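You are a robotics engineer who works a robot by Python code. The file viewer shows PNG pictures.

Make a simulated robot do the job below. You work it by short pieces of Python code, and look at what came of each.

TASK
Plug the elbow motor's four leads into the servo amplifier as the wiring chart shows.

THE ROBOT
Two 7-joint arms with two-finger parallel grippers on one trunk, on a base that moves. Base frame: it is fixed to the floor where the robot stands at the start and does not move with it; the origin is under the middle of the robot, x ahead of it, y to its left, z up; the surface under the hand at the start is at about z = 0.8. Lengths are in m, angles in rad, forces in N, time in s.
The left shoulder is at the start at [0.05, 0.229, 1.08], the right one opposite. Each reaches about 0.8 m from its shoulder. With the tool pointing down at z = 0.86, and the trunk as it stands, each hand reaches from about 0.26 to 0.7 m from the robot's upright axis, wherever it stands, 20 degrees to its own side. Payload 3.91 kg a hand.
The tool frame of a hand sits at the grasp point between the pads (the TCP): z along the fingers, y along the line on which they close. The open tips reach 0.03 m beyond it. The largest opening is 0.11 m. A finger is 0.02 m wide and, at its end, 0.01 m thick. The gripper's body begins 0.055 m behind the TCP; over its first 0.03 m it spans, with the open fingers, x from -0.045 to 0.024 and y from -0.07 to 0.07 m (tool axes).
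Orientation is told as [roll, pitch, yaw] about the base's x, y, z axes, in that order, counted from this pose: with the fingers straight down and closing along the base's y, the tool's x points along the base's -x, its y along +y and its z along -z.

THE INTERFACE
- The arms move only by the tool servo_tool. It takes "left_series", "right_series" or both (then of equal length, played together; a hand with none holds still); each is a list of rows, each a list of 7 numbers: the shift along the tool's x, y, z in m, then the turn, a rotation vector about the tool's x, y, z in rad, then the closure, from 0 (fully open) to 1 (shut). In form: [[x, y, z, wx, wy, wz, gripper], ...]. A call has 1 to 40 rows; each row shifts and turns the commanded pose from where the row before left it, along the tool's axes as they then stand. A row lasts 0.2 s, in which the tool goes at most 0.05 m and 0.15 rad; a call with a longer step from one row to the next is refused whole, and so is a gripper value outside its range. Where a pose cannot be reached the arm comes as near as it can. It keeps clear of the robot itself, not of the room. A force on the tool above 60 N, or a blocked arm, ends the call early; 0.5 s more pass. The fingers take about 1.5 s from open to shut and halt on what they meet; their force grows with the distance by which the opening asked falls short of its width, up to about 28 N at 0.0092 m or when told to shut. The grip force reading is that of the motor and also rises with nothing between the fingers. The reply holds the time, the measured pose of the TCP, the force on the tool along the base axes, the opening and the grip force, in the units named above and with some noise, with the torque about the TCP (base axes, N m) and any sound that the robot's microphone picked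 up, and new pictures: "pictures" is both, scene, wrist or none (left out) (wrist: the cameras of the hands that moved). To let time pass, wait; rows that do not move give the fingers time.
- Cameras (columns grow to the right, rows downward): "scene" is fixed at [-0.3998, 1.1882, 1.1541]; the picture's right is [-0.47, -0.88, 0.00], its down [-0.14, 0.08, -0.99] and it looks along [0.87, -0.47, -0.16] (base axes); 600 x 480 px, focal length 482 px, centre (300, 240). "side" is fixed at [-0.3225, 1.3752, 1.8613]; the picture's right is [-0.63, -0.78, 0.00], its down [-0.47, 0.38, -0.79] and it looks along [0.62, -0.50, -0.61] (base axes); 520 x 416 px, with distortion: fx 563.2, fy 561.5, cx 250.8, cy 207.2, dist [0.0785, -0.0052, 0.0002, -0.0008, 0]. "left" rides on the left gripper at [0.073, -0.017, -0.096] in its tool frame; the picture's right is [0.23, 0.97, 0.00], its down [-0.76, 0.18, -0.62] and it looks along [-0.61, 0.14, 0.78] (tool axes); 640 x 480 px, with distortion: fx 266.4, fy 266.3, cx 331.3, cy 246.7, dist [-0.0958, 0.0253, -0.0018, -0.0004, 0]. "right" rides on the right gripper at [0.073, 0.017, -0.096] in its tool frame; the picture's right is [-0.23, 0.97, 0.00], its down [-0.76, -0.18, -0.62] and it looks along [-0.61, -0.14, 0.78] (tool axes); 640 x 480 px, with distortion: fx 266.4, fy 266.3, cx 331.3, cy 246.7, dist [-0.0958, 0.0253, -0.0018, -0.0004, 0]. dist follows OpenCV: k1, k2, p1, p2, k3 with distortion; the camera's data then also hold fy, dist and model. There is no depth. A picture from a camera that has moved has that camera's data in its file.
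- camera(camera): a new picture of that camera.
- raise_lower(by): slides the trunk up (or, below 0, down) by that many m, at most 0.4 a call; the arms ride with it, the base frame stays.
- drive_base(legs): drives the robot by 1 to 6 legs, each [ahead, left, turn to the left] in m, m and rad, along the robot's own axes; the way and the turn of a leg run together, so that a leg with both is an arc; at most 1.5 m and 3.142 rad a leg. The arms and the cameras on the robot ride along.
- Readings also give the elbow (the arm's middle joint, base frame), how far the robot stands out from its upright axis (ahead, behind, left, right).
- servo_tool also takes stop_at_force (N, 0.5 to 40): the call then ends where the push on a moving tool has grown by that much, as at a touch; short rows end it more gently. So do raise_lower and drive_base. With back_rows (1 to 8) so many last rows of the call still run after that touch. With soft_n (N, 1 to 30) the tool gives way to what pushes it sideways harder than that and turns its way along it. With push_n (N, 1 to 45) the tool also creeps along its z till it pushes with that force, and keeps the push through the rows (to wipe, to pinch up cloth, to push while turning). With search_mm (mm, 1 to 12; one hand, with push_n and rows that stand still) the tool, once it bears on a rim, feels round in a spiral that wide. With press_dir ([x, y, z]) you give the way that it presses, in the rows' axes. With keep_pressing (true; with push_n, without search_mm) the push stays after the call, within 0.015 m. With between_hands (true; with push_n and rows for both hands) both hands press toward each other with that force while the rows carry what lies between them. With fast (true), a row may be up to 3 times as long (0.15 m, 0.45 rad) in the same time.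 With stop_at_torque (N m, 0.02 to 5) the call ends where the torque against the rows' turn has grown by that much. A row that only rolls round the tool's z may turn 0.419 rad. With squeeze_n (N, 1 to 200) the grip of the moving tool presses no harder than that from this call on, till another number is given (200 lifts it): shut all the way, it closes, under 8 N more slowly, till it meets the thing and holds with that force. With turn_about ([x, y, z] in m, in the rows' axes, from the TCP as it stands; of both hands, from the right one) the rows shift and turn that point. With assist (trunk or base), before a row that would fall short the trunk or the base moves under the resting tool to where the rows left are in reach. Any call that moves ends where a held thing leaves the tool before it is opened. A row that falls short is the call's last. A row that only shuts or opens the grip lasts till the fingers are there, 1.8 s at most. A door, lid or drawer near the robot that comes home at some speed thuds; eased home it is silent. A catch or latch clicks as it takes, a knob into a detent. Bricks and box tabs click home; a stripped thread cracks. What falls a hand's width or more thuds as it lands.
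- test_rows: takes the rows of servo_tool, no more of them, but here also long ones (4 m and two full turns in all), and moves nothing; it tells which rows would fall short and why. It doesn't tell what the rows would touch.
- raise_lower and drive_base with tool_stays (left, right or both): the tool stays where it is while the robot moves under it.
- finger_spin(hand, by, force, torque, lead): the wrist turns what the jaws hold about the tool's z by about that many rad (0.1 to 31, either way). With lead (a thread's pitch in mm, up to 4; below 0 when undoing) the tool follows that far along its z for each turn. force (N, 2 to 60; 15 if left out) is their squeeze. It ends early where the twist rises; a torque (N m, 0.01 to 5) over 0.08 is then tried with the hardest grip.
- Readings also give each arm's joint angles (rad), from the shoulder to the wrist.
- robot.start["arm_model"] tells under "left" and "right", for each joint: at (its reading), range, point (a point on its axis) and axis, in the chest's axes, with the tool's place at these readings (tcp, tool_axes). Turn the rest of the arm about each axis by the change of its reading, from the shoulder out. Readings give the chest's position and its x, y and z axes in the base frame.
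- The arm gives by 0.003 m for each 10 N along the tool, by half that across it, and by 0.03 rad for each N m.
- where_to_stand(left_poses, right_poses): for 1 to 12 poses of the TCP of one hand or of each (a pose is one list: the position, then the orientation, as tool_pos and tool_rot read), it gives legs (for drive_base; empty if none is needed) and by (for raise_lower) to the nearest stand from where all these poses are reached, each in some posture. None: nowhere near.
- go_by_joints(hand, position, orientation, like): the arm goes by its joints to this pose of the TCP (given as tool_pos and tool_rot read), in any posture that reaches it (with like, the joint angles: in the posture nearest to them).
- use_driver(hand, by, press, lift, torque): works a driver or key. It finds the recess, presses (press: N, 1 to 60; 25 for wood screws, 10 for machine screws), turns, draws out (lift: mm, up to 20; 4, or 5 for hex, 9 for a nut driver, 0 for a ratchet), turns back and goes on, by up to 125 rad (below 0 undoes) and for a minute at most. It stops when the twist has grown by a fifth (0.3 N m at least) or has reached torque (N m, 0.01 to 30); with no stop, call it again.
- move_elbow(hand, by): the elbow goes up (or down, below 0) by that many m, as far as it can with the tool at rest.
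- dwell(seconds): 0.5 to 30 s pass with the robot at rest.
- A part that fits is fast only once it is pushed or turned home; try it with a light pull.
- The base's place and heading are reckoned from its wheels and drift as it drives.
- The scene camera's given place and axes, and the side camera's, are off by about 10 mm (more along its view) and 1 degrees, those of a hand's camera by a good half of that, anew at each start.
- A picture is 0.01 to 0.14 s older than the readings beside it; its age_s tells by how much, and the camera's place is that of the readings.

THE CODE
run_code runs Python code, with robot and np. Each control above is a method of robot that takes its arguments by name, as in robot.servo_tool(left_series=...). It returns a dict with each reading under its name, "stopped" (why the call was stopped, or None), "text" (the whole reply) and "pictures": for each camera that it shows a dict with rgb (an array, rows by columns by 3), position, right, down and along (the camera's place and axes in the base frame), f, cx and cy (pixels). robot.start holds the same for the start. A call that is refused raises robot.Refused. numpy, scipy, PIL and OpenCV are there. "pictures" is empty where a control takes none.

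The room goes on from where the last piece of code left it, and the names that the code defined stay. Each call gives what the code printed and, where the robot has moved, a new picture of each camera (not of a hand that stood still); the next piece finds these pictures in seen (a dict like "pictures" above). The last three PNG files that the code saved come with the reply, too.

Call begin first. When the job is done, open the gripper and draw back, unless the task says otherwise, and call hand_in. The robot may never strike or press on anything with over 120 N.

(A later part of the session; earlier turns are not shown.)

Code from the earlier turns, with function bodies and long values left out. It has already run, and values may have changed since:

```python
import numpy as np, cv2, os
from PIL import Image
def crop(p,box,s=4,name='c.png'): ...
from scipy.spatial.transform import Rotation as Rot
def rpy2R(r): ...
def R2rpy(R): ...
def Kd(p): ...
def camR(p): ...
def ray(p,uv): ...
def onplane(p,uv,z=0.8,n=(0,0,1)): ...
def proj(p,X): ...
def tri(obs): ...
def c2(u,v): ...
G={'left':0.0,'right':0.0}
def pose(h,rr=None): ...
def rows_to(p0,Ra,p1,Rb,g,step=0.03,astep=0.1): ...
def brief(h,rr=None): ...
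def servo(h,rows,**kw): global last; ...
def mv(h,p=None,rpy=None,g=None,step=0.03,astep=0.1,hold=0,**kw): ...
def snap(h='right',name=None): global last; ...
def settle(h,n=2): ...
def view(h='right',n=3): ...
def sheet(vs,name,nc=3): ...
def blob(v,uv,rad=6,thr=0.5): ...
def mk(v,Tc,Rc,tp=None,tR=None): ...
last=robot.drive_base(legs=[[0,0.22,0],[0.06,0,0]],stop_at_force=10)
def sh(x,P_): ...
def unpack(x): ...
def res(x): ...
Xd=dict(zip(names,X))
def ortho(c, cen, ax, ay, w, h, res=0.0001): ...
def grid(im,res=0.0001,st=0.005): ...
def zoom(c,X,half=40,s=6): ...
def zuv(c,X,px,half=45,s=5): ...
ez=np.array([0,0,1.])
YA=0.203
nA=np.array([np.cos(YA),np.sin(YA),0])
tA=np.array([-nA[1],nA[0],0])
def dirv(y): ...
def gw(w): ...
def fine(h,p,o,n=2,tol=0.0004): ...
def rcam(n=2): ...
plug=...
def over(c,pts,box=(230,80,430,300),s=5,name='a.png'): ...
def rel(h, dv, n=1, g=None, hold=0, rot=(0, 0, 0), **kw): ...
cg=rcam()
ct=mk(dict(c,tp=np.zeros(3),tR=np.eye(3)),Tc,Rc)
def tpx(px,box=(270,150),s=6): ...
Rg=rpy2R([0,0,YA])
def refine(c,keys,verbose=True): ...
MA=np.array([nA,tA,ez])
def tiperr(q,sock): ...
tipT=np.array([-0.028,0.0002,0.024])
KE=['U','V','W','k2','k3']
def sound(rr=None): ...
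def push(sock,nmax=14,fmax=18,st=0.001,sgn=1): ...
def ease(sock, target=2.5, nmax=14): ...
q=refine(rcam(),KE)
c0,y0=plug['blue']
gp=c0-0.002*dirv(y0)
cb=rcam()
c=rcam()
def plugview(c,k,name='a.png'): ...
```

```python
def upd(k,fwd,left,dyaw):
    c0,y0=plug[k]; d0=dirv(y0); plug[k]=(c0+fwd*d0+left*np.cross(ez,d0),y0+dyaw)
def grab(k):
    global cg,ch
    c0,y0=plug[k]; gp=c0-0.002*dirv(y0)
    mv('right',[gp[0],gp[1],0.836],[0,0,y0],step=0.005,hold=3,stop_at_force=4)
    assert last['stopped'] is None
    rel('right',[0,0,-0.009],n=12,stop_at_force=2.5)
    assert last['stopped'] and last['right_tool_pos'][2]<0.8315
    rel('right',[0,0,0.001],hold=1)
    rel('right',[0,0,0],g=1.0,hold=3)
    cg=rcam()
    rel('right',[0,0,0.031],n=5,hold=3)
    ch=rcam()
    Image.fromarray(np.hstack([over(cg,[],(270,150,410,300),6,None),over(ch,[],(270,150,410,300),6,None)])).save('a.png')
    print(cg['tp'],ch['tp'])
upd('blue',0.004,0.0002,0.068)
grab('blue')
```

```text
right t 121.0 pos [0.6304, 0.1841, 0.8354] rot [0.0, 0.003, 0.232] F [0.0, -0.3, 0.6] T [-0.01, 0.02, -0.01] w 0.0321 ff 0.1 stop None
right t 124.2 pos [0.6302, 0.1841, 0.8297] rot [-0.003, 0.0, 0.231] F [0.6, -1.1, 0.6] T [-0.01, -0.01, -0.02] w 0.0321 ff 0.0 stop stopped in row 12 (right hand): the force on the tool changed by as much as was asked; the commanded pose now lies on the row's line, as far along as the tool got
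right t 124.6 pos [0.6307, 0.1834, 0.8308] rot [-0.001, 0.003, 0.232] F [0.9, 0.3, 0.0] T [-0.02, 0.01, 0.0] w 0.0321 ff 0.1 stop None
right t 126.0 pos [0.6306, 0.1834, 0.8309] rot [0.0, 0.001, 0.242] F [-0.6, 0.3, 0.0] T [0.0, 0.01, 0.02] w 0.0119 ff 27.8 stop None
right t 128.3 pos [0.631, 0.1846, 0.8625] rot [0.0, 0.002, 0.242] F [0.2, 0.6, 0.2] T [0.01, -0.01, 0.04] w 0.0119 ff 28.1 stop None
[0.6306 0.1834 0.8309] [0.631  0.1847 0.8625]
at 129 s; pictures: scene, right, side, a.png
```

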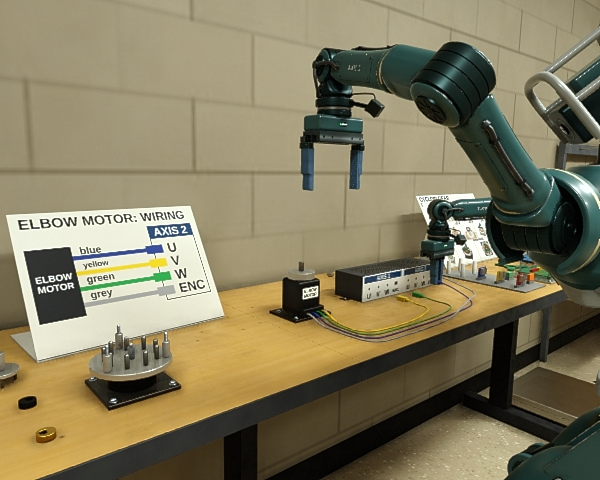

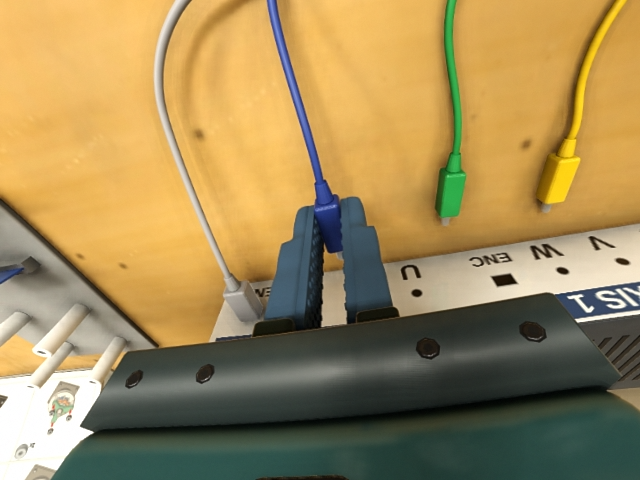

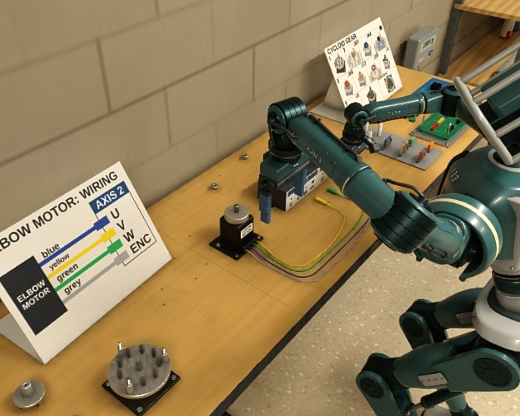

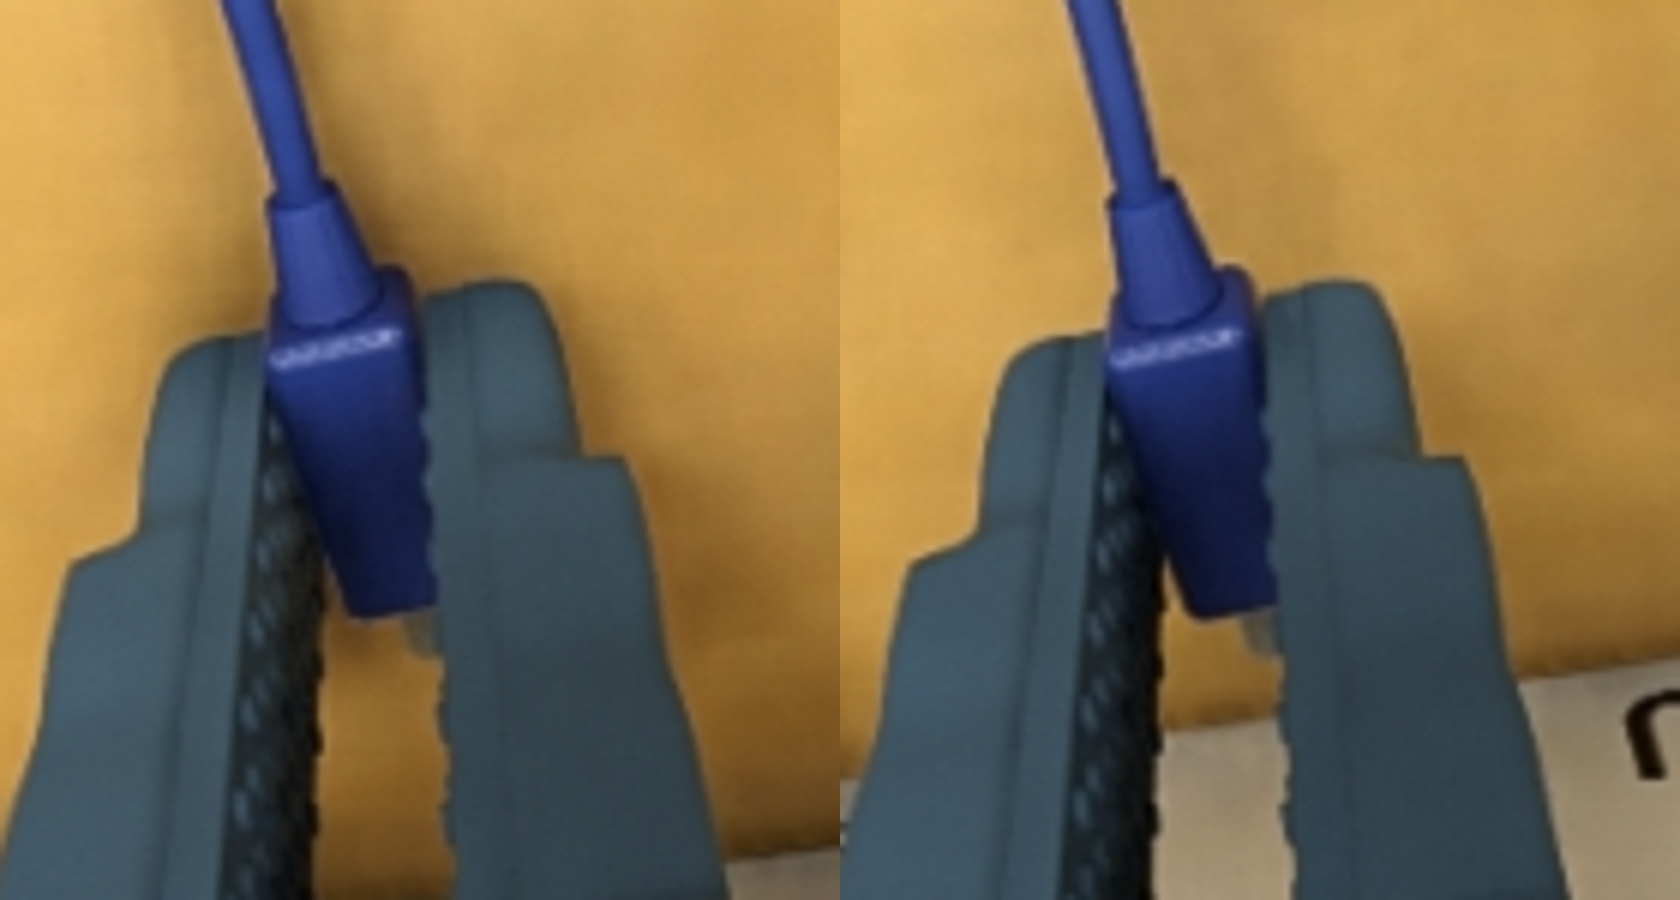

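```python
for n,px,z in (('pin tip',(430,660),0.0233),('front corner',(352,620),0.0184),('rear l',(266,362),0.0184),('rear r',(412,333),0.0184)):
    print(n,onplane(ct,tpx(px),z))
tipT=np.array([-0.0248,0.0002,0.0244])
def approach(sock,keys,via=None):
    global q
    tgt=Xd[sock]-0.010*nA-Rg@tipT
    mv('right',tgt-0.015*nA,[0,0,YA],step=0.012,hold=2)
    rel('right',0.015*nA,n=3,hold=3)
    q=refine(rcam(),keys); e=tiperr(q,sock)
    rel('right',MA.T@(np.array([-0.003,0,0])-e),n=3,hold=3,rot=Rot.from_matrix(Rg@q['tR'].T).as_rotvec()*0.7)
    q=refine(rcam(),keys); e=tiperr(q,sock)
    over(q,[Xd[sock],q['tp']+q['tR']@tipT],(260,180,440,320),7)
    return e
KU=['W','V1','U1','W1','E1']
e=approach('U',KU)
```

```text
pin tip [-0.0268 -0.0002  0.0233]
front corner [-0.0162 -0.0053  0.0184]
rear l [ 0.0116 -0.0056  0.0184]
rear r [0.0114 0.0064 0.0184]
right t 130.3 pos [0.6379, 0.2302, 0.8599] rot [0.002, 0.0, 0.198] F [0.2, -0.8, -0.3] T [-0.02, 0.0, 0.03] w 0.0119 ff 27.7 stop None
right t 131.5 pos [0.6531, 0.2332, 0.8598] rot [0.002, 0.0, 0.2] F [0.1, 0.1, 0.2] T [0.02, -0.02, -0.02] w 0.0119 ff 28.3 stop None
refine ['W', 'V1', 'W1', 'E1'] [-0.0007  0.0004 -0.0009 -0.0003  0.0001 -0.0028] res 0.10024444277587465
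tip - socket (in, left, up) mm [-11.2587  -1.0358  -1.4221] rpy [0.0018 0.0002 0.1972]
right t 133.4 pos [0.6611, 0.2361, 0.8594] rot [0.002, 0.0, 0.2] F [-0.5, 0.2, -0.5] T [0.01, 0.0, 0.01] w 0.0119 ff 27.7 stop None
refine ['W', 'V1', 'W1', 'E1'] [-0.0007  0.0001  0.0012 -0.0003 -0.0001 -0.0026] res 0.08342005705543443
tip - socket (in, left, up) mm [-3.0207 -0.108   0.0335] rpy [ 0.0017 -0.      0.1974]
at 134 s; pictures: scene, right, side, a.png
```

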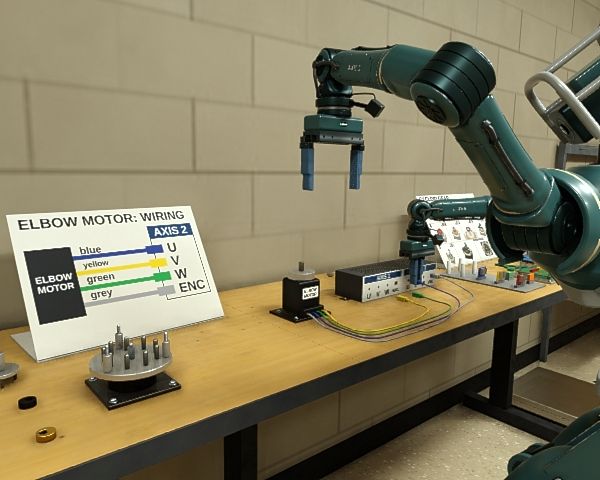

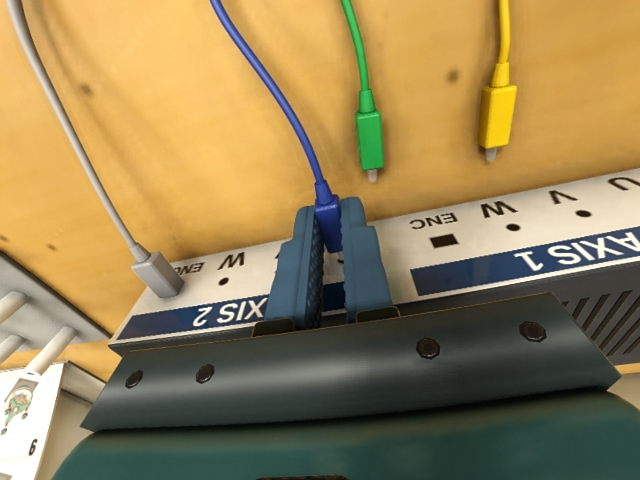

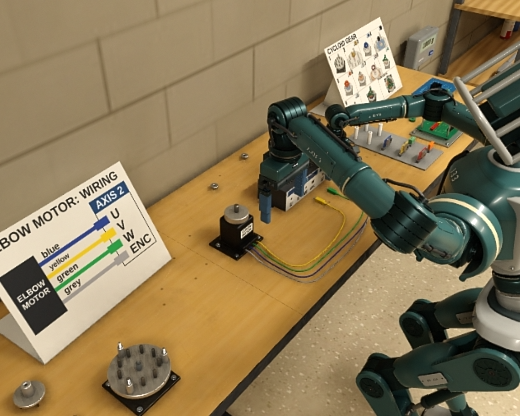

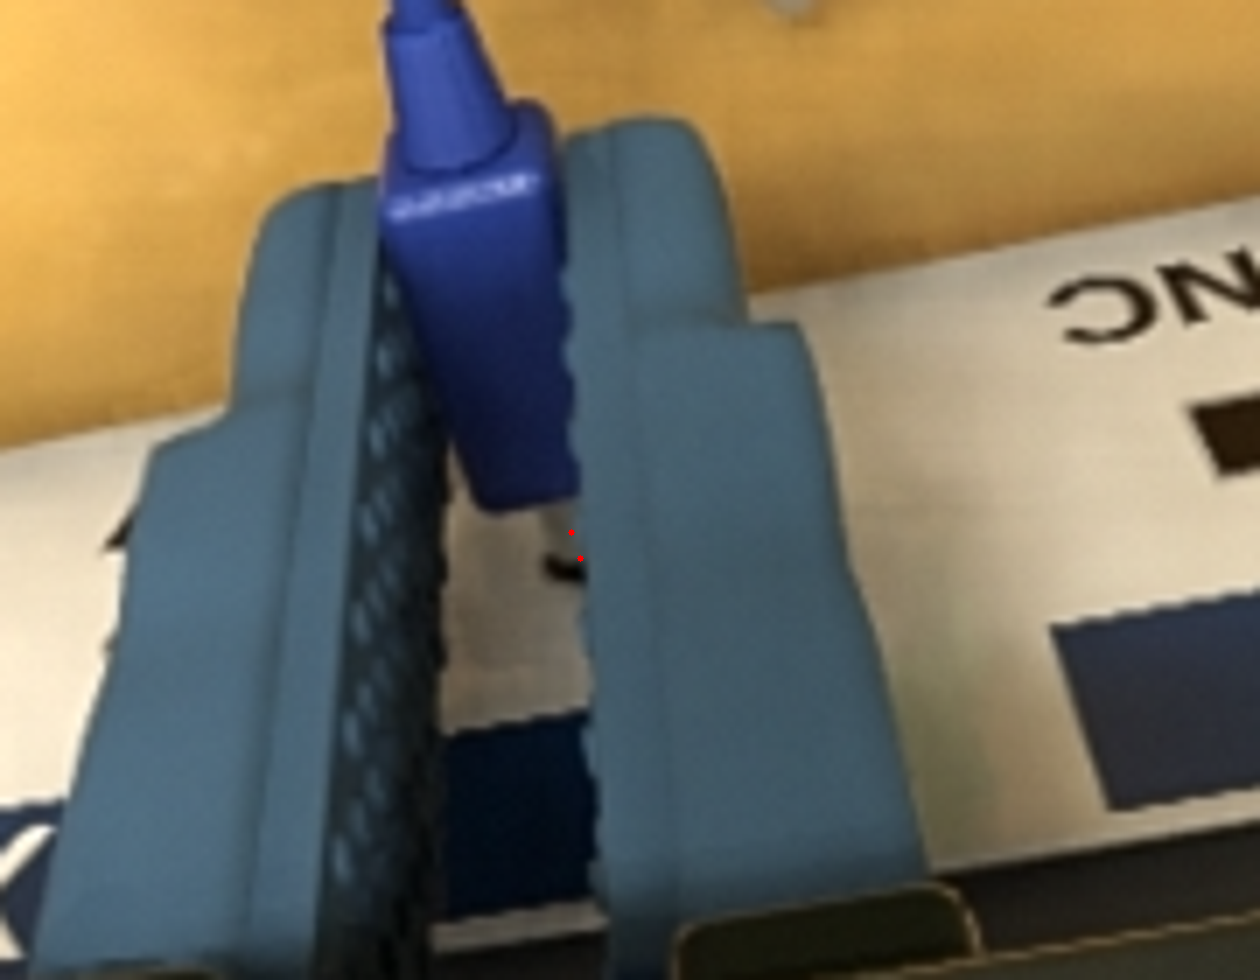

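```python
tipT=np.array([-0.027,0.0002,0.0244])
push('U',20,15)
q=refine(rcam(),KU); e=tiperr(q,'U')
over(q,[],(290,190,430,310),8);
```

```text
0 tip [ 1.2 -0.4  0.3] F [-0.3 -0.1 -0.2] T [0.02, 0.0, -0.02] pitch 0.0 0.0119 [] None
1 tip [1.4 0.  0.1] F [-1.7 -0.6  0.3] T [0.0, 0.0, 0.0] pitch 0.002 0.0119 [] None
2 tip [ 3.   0.1 -0.4] F [-2.4 -0.3  0.1] T [-0.02, 0.06, 0.01] pitch 0.002 0.0119 [] None
3 tip [ 2.   0.1 -1.6] F [-3.2 -0.2 -0.3] T [0.0, 0.08, 0.02] pitch 0.006 0.0119 [] None
4 tip [ 2.5  0.1 -1.4] F [-5.2  0.8  0.3] T [0.03, 0.12, 0.03] pitch 0.005 0.0119 [] None
5 tip [ 4.8 -1.2  0.9] F [-5.8 -0.3  0.7] T [-0.01, 0.13, 0.0] pitch 0.007 0.0119 [] None
6 tip [ 5.  -1.1  0.9] F [-6.6 -0.1 -1.2] T [-0.08, 0.19, -0.02] pitch 0.01 0.0119 [] None
7 tip [ 5.  -1.1  0.9] F [-6.8 -0.3 -1.2] T [-0.03, 0.21, 0.02] pitch 0.01 0.0119 [] None
8 tip [ 4.7  0.3 -0.8] F [-8.7 -0.5 -0.7] T [-0.07, 0.28, 0.01] pitch 0.015 0.0119 [] None
9 tip [ 5.   0.3 -0.9] F [-9.9 -0.7 -0.8] T [-0.03, 0.29, -0.02] pitch 0.017 0.0119 [] None
10 tip [ 5.1  0.3 -0.9] F [-10.5  -0.8  -0.9] T [-0.1, 0.21, 0.0] pitch 0.017 0.0119 [] None
11 tip [8.1 0.7 0.5] F [-9.1 -1.2  0. ] T [-0.04, 0.17, -0.04] pitch 0.012 0.0119 [] None
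12 tip [ 9.1 -0.1  0.1] F [-9.2 -0.9 -1. ] T [-0.07, 0.2, -0.03] pitch 0.013 0.0119 ['heard: snap'] None
13 tip [9.  0.  0.8] F [-8.9 -1.2 -1. ] T [-0.12, 0.21, -0.03] pitch 0.013 0.0119 [] None
14 tip [10.  -0.3  1.1] F [-9.4 -0.8 -1. ] T [-0.08, 0.24, 0.01] pitch 0.013 0.0119 [] None
15 tip [10.  -0.3  1.1] F [-14.4  -1.2  -0.2] T [-0.11, 0.25, -0.01] pitch 0.017 0.0119 [] None
16 tip [10.1 -0.2  1.1] F [-18.5  -2.1   2.3] T [-0.11, 0.32, -0.01] pitch 0.019 0.0119 [] None
refine ['W', 'V1', 'W1', 'E1'] [-0.0004  0.0005 -0.0011 -0.0009 -0.0001 -0.0019] res 0.1278246517395587
tip - socket (in, left, up) mm [ 9.7372  0.2985 -0.0144] rpy [-0.0039  0.0191  0.1991]
at 150 s; pictures: scene, right, side, a.png
```

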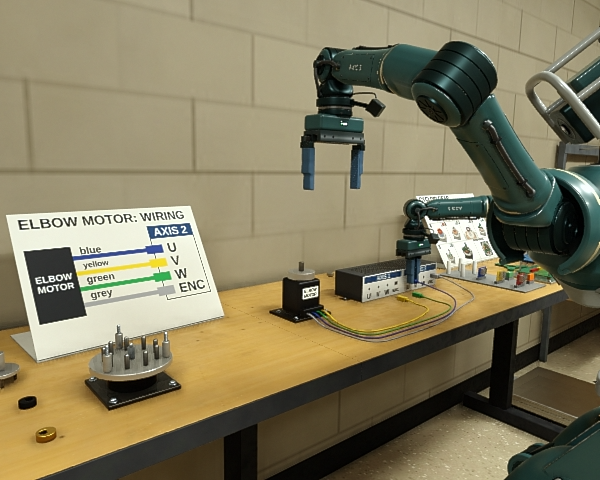

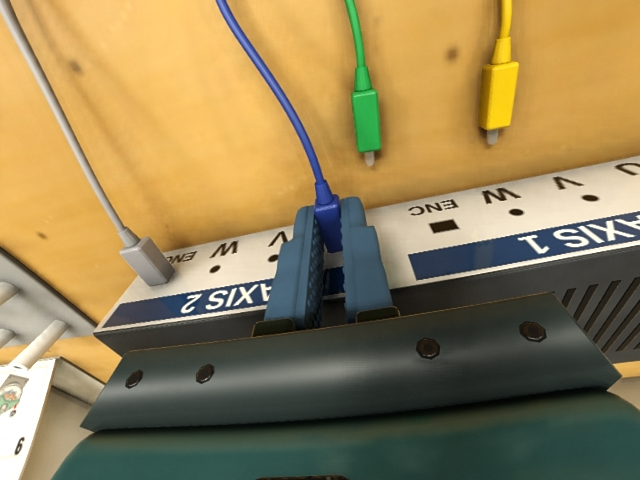

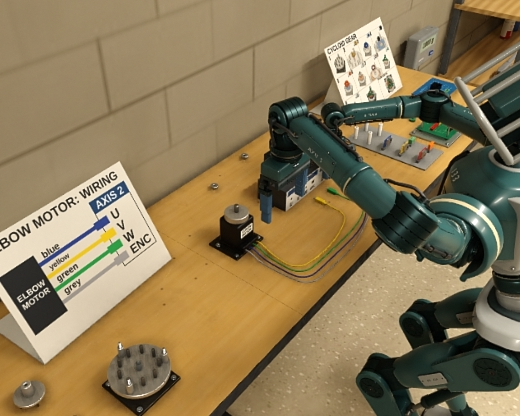

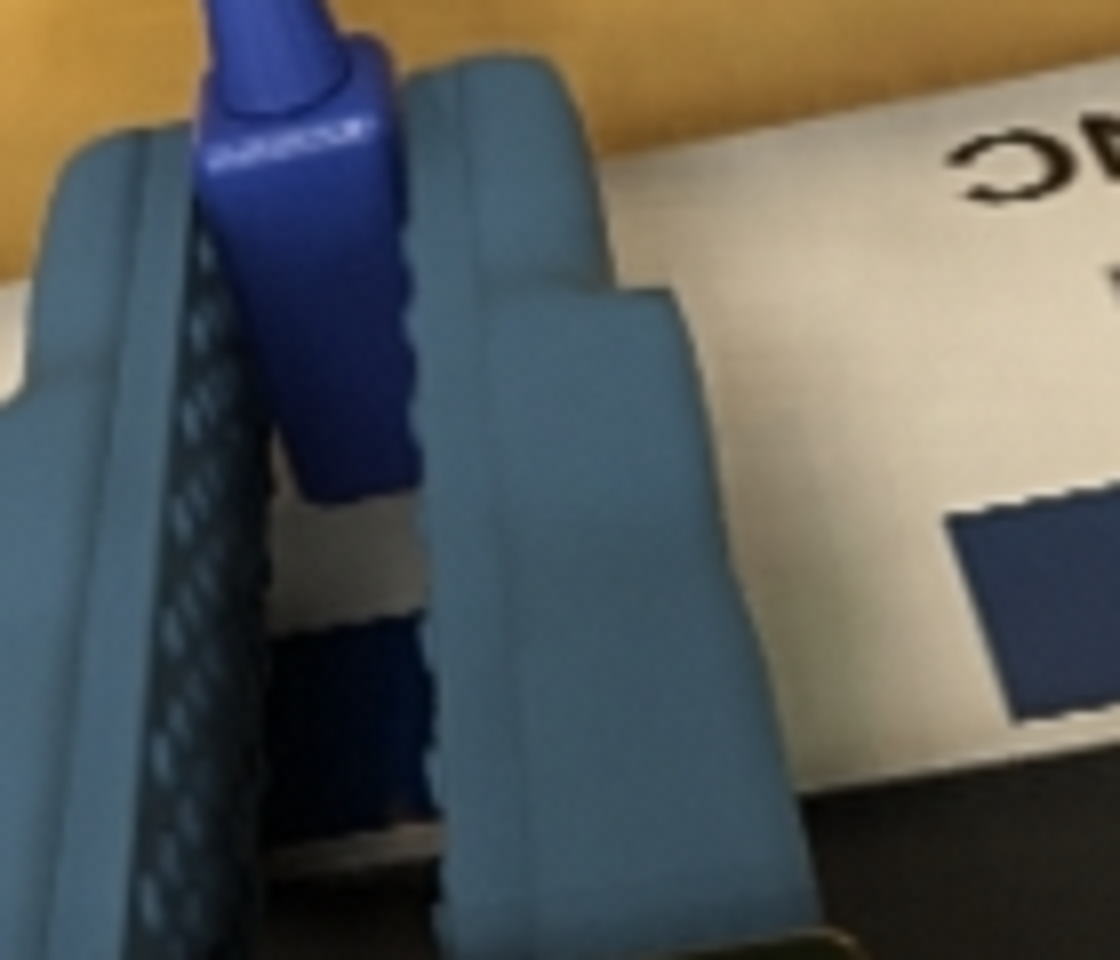

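```python
ease('U',2.0,12)
q=refine(rcam(),KU); e=tiperr(q,'U')
def release(w=0.028):
    F=MA@np.array(last['right_mean force'])
    rel('right',min(0.003,max(0,F[0])*0.0004+0.0004)*nA,hold=3)
    rel('right',[0,0,0],g=gw(w),hold=3)
    rel('right',ez*0.04-0.004*nA,n=4,hold=1)
release()
c0,y0=plug['green']; gp=c0-0.002*dirv(y0)
mv('right',[gp[0]-0.03,gp[1],0.93],[0,0,y0],hold=2,step=0.02)
cb=rcam(); Image.fromarray(cb['rgb'][::-1,::-1]).save('b.png')
mv('right',[gp[0],gp[1],0.895],[0,0,y0],hold=3,step=0.02)
c=rcam(); plugview(c,'green');
```

```text
back 0 tip [10.1 -0.2  1.1] F [-16.5  -1.1   1. ] []
 back 1 tip [10.1 -0.3  1.1] F [-13.   -0.5   0.7] []
 back 2 tip [10.1 -0.3  1.1] F [-9.6 -0.2  0.7] []
 back 3 tip [10.  -0.3  1.1] F [-7.3  1.1 -1.4] []
 back 4 tip [10.1 -0.3  1.2] F [-5.4  1.  -1.4] []
 back 5 tip [10.1 -0.2  1.2] F [-3.7 -0.3 -1.4] []
 back 6 tip [10.  -0.3  1.2] F [-0.4  1.  -2.6] []
 back 7 tip [10.  -0.4  1.2] F [ 3.   0.9 -3. ] []
refine ['W', 'V1', 'W1', 'E1'] [-0.0004  0.0005 -0.0011 -0.0015 -0.0001  0.0004] res 0.09667453236767189
tip - socket (in, left, up) mm [9.7415 0.2556 0.084 ] rpy [0.0015 0.0002 0.1994]
right t 158.6 pos [0.6711, 0.238, 0.8618] rot [0.002, 0.003, 0.199] F [-0.5, 1.1, -2.2] T [0.02, 0.04, 0.0] w 0.0119 ff 28.3 stop None
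right t 159.8 pos [0.6712, 0.2385, 0.862] rot [0.002, 0.003, 0.199] F [0.5, 0.8, -0.2] T [0.0, 0.02, 0.03] w 0.0281 ff 0.0 stop None
right t 161.0 pos [0.6678, 0.237, 0.902] rot [0.002, 0.002, 0.199] F [0.1, -0.3, -0.2] T [0.01, 0.0, -0.01] w 0.0281 ff 0.0 stop None
right t 162.3 pos [0.5973, 0.2549, 0.9313] rot [0.0, -0.007, 0.13] F [-0.7, -0.3, 0.6] T [-0.04, 0.0, 0.02] w 0.0281 ff 0.1 stop None
right t 164.2 pos [0.6267, 0.2599, 0.8917] rot [-0.007, 0.004, 0.124] F [0.1, -0.2, -0.4] T [0.01, -0.01, 0.04] w 0.0281 ff 0.1 stop None
at 165 s; pictures: scene, right, side, b.png, a.png
```

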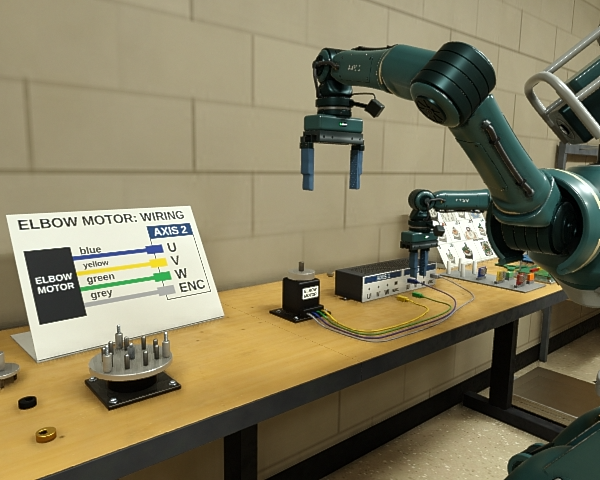

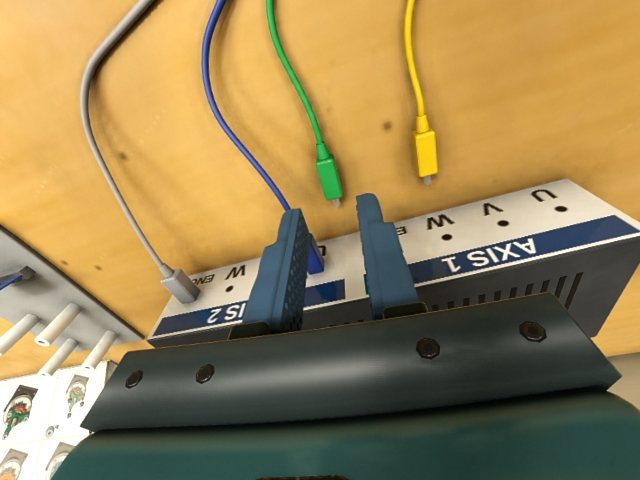

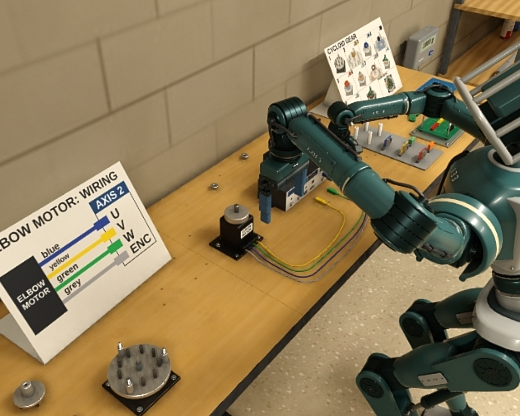

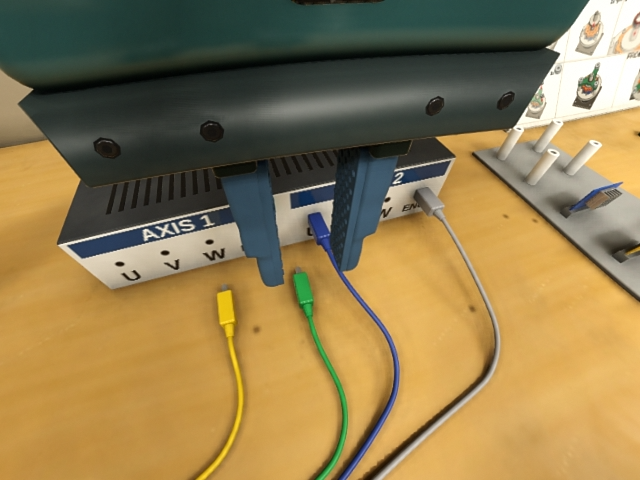

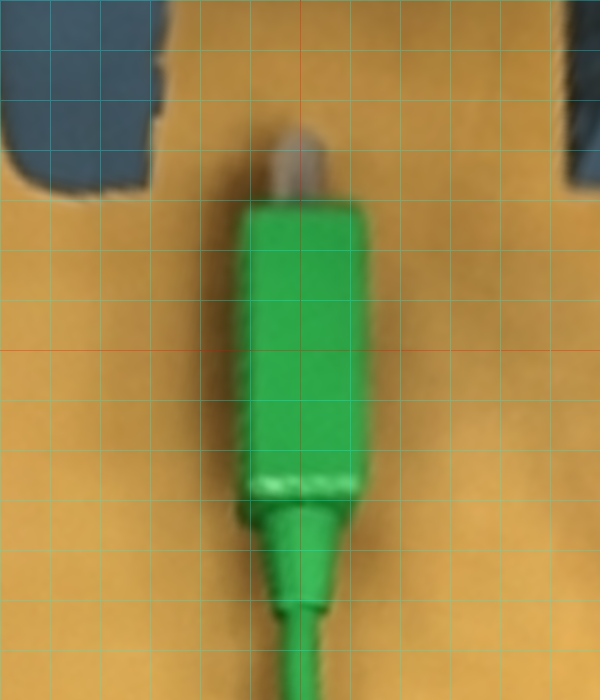

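```python
for px in ((662,575),(760,575),(803,703),(857,705)):
    print(onplane(ct,tpx(px,(230,80),5),0.009,(1,0,0)))
print(MA@(plug['green'][0]-Xd['U']))
upd('green',0.0003,0.0008,0.0)
c0,y0=plug['green']; gp=c0-0.002*dirv(y0)
rel('right',[0,0,0],g=gw(0.021),hold=2)
mv('right',[gp[0],gp[1],0.85],[0,0,y0],hold=3,step=0.008,stop_at_force=4)
c=rcam(); print(gp,c['tp']); over(c,[],(230,120,430,320),5);
```

```text
[0.009  0.0183 0.0283]
[0.009  0.0276 0.0242]
[0.009  0.0278 0.0013]
[ 0.009   0.0319 -0.0005]
[-0.0544  0.0276 -0.0261]
right t 165.8 pos [0.6266, 0.2597, 0.8918] rot [-0.007, 0.004, 0.122] F [-0.6, -0.3, -0.1] T [0.02, 0.01, -0.01] w 0.0209 ff 0.0 stop None
right t 168.2 pos [0.6267, 0.2598, 0.8493] rot [0.0, -0.002, 0.122] F [0.1, 0.5, -0.8] T [-0.01, -0.02, 0.0] w 0.0209 ff 0.1 stop None
[0.6269 0.2586 0.81  ] [0.6267 0.2598 0.8494]
at 169 s; pictures: scene, right, side, a.png
```

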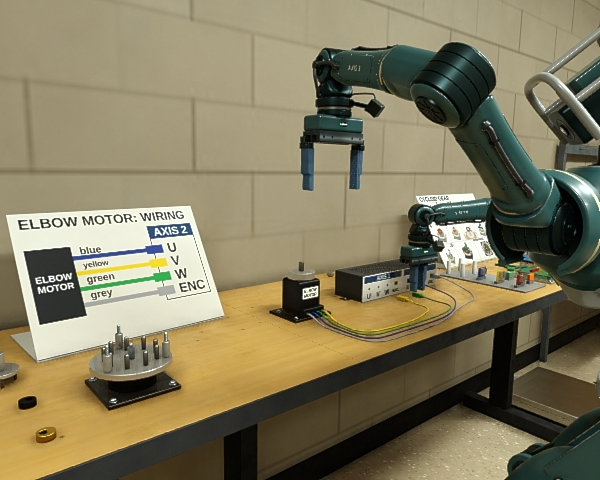

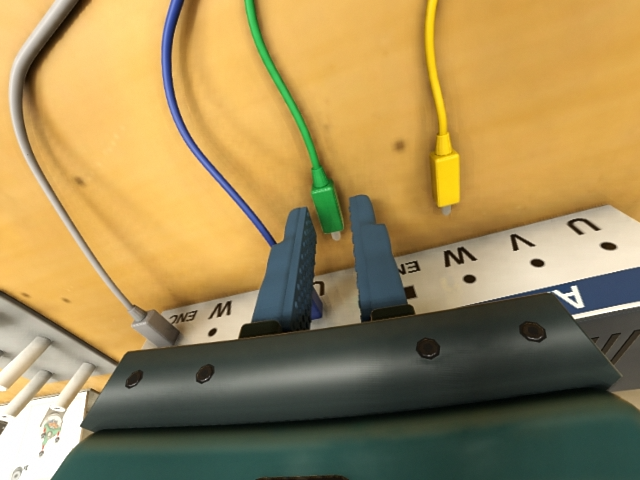

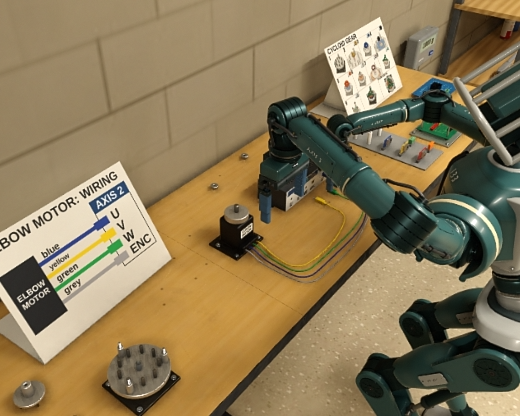

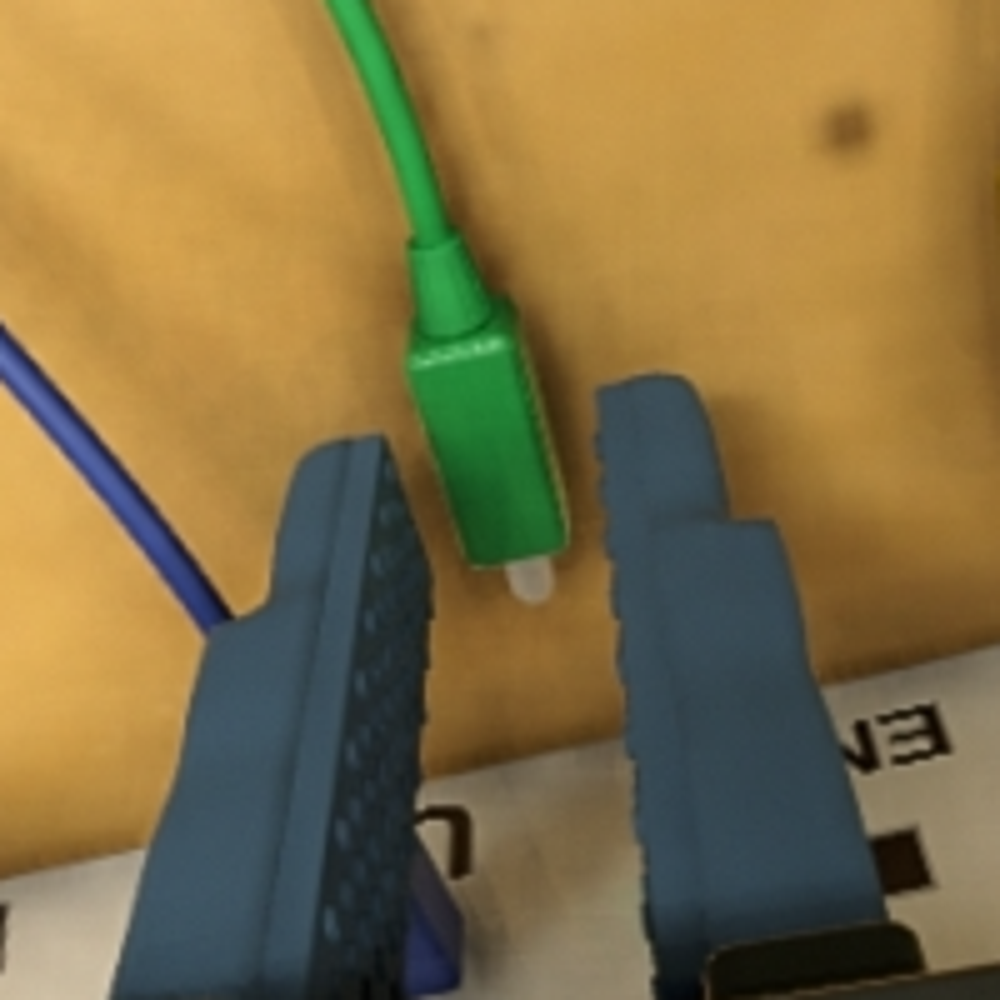

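```python
grab('green')
```

```text
right t 170.2 pos [0.6262, 0.257, 0.8362] rot [0.004, 0.005, 0.124] F [-0.7, -0.1, 0.2] T [0.02, -0.02, -0.03] w 0.0209 ff 0.1 stop None
right t 173.3 pos [0.6257, 0.2579, 0.8296] rot [0.002, 0.005, 0.124] F [0.5, -0.3, 0.4] T [0.01, 0.0, 0.01] w 0.0209 ff 0.2 stop stopped in row 12 (right hand): the force on the tool changed by as much as was asked; the commanded pose now lies on the row's line, as far along as the tool got
right t 173.8 pos [0.6252, 0.2595, 0.8315] rot [0.004, 0.006, 0.125] F [0.0, 0.1, -0.1] T [0.02, 0.02, 0.0] w 0.0208 ff 0.1 stop None
right t 175.6 pos [0.6267, 0.2574, 0.8319] rot [0.004, 0.006, 0.124] F [0.1, -0.5, 1.0] T [-0.03, 0.0, 0.02] w 0.0118 ff 27.8 stop None
right t 177.9 pos [0.6259, 0.2574, 0.8624] rot [0.003, 0.005, 0.122] F [0.5, 0.7, -0.6] T [-0.02, 0.0, -0.01] w 0.0118 ff 27.8 stop None
[0.6267 0.2575 0.8319] [0.6259 0.2575 0.8622]
at 179 s; pictures: scene, right, side, a.png
```

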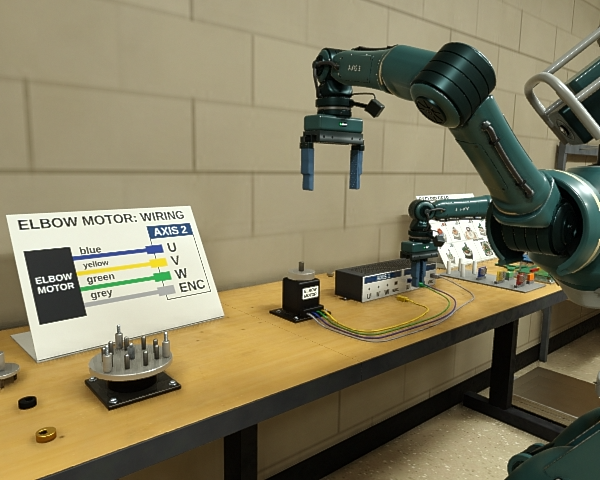

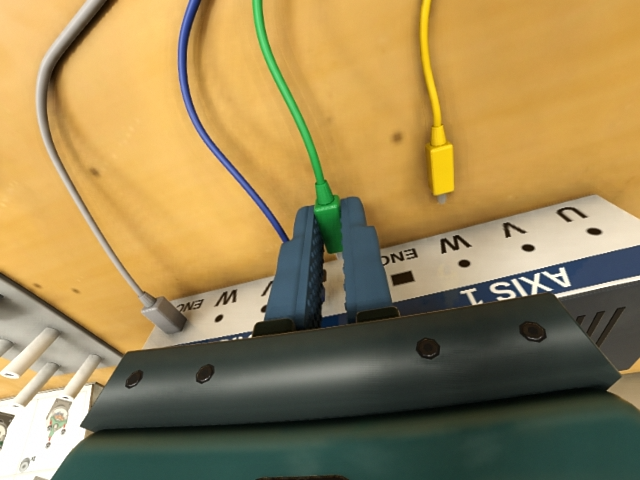

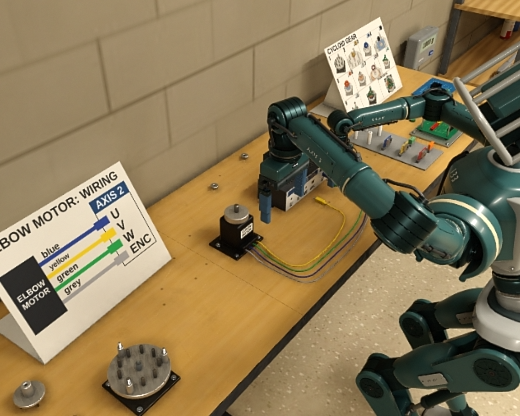

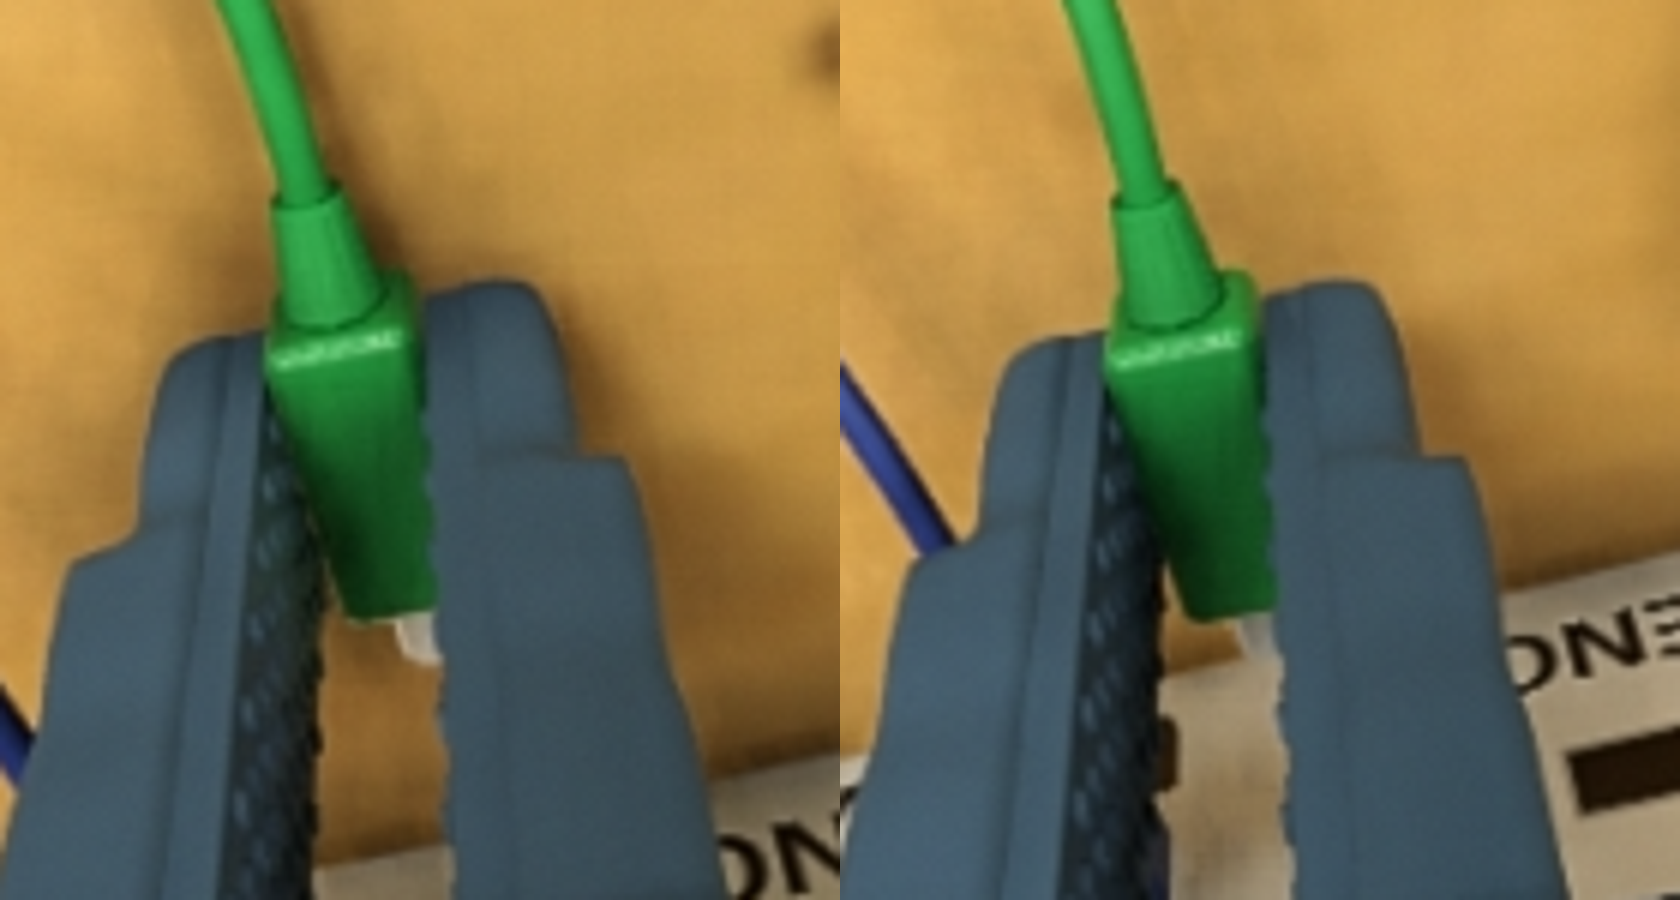

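```python
rel('right',ez*0.06,n=5,hold=1)
tg=Xd['W']-0.025*nA-Rg@tipT
mv('right',[tg[0],tg[1],0.922],[0,0,YA],step=0.01,hold=3,stop_at_force=5)
```

```text
right t 179.9 pos [0.6265, 0.2601, 0.9225] rot [0.005, 0.005, 0.123] F [-0.2, 0.1, 0.0] T [0.02, -0.02, 0.01] w 0.0118 ff 28.1 stop None
right t 184.9 pos [0.6525, 0.1537, 0.9212] rot [0.004, -0.005, 0.203] F [0.2, -0.7, -0.4] T [0.0, -0.03, 0.0] w 0.0118 ff 28.0 stop None
at 185 s; pictures: scene, right, side
```

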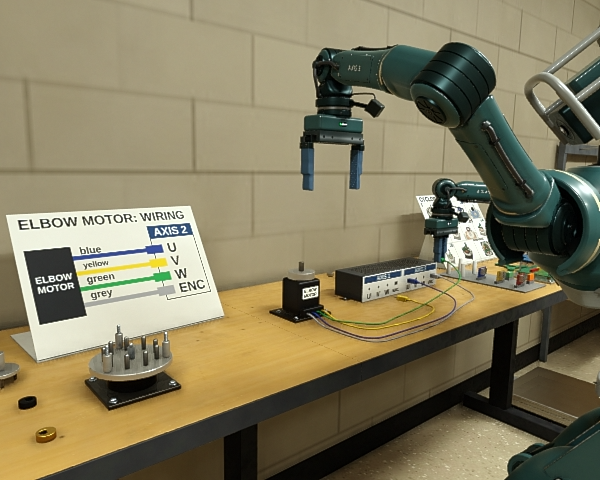

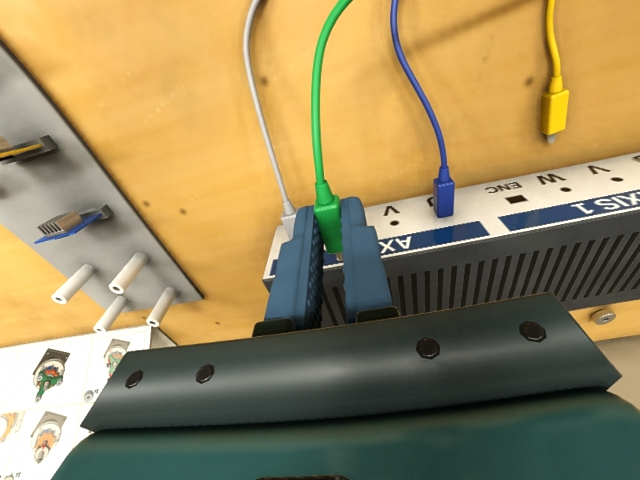

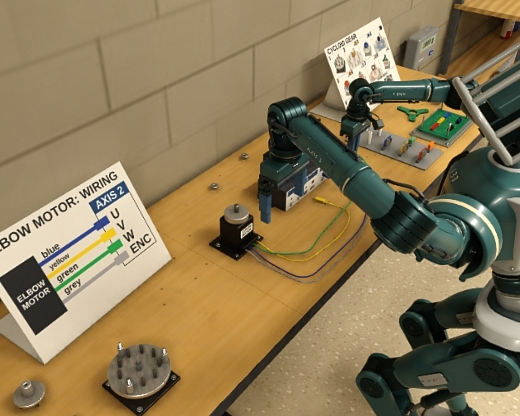

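```python
tipT=np.array([-0.027,0.0001,0.0244])
KW=['E1','W1','k2','k3','V']
tgt=Xd['W']-0.022*nA-Rg@tipT
mv('right',tgt,[0,0,YA],step=0.008,hold=2,stop_at_force=4)
assert last['stopped'] is None
rel('right',0.012*nA,n=3,hold=3)
q=refine(rcam(),KW); e=tiperr(q,'W')
rel('right',MA.T@(np.array([-0.002,0,0])-e),n=3,hold=3,rot=Rot.from_matrix(Rg@q['tR'].T).as_rotvec()*0.7)
q=refine(rcam(),KW); e=tiperr(q,'W')
over(q,[Xd['W'],Xd['V'],q['tp']+q['tR']@tipT],(260,180,440,320),7);
```

```text
right t 187.9 pos [0.6546, 0.155, 0.861] rot [-0.001, 0.001, 0.208] F [0.3, -0.2, 0.2] T [-0.01, -0.02, 0.0] w 0.0118 ff 27.4 stop None
right t 189.2 pos [0.6664, 0.1571, 0.8609] rot [-0.001, 0.001, 0.208] F [0.1, -0.6, 0.1] T [-0.01, -0.03, -0.01] w 0.0118 ff 28.1 stop None
refine ['E1', 'k2', 'k3', 'V'] [-0.0007  0.0004 -0.0004 -0.0002  0.0003 -0.0015] res 0.05414870657261872
tip - socket (in, left, up) mm [-11.5166  -0.2768   0.1222] rpy [-0.0012  0.0013  0.2065]
right t 191.1 pos [0.6763, 0.1605, 0.8611] rot [-0.001, 0.001, 0.208] F [-0.3, -0.3, 0.0] T [-0.01, -0.01, 0.0] w 0.0118 ff 28.0 stop None
refine ['E1', 'k2', 'k3', 'V'] [-0.0008 -0.0003 -0.0005  0.0005  0.0004 -0.0013] res 0.138588062046324
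tip - socket (in, left, up) mm [-1.4336  0.3275  0.0878] rpy [-0.0004  0.0013  0.2067]
at 192 s; pictures: scene, right, side, a.png
```

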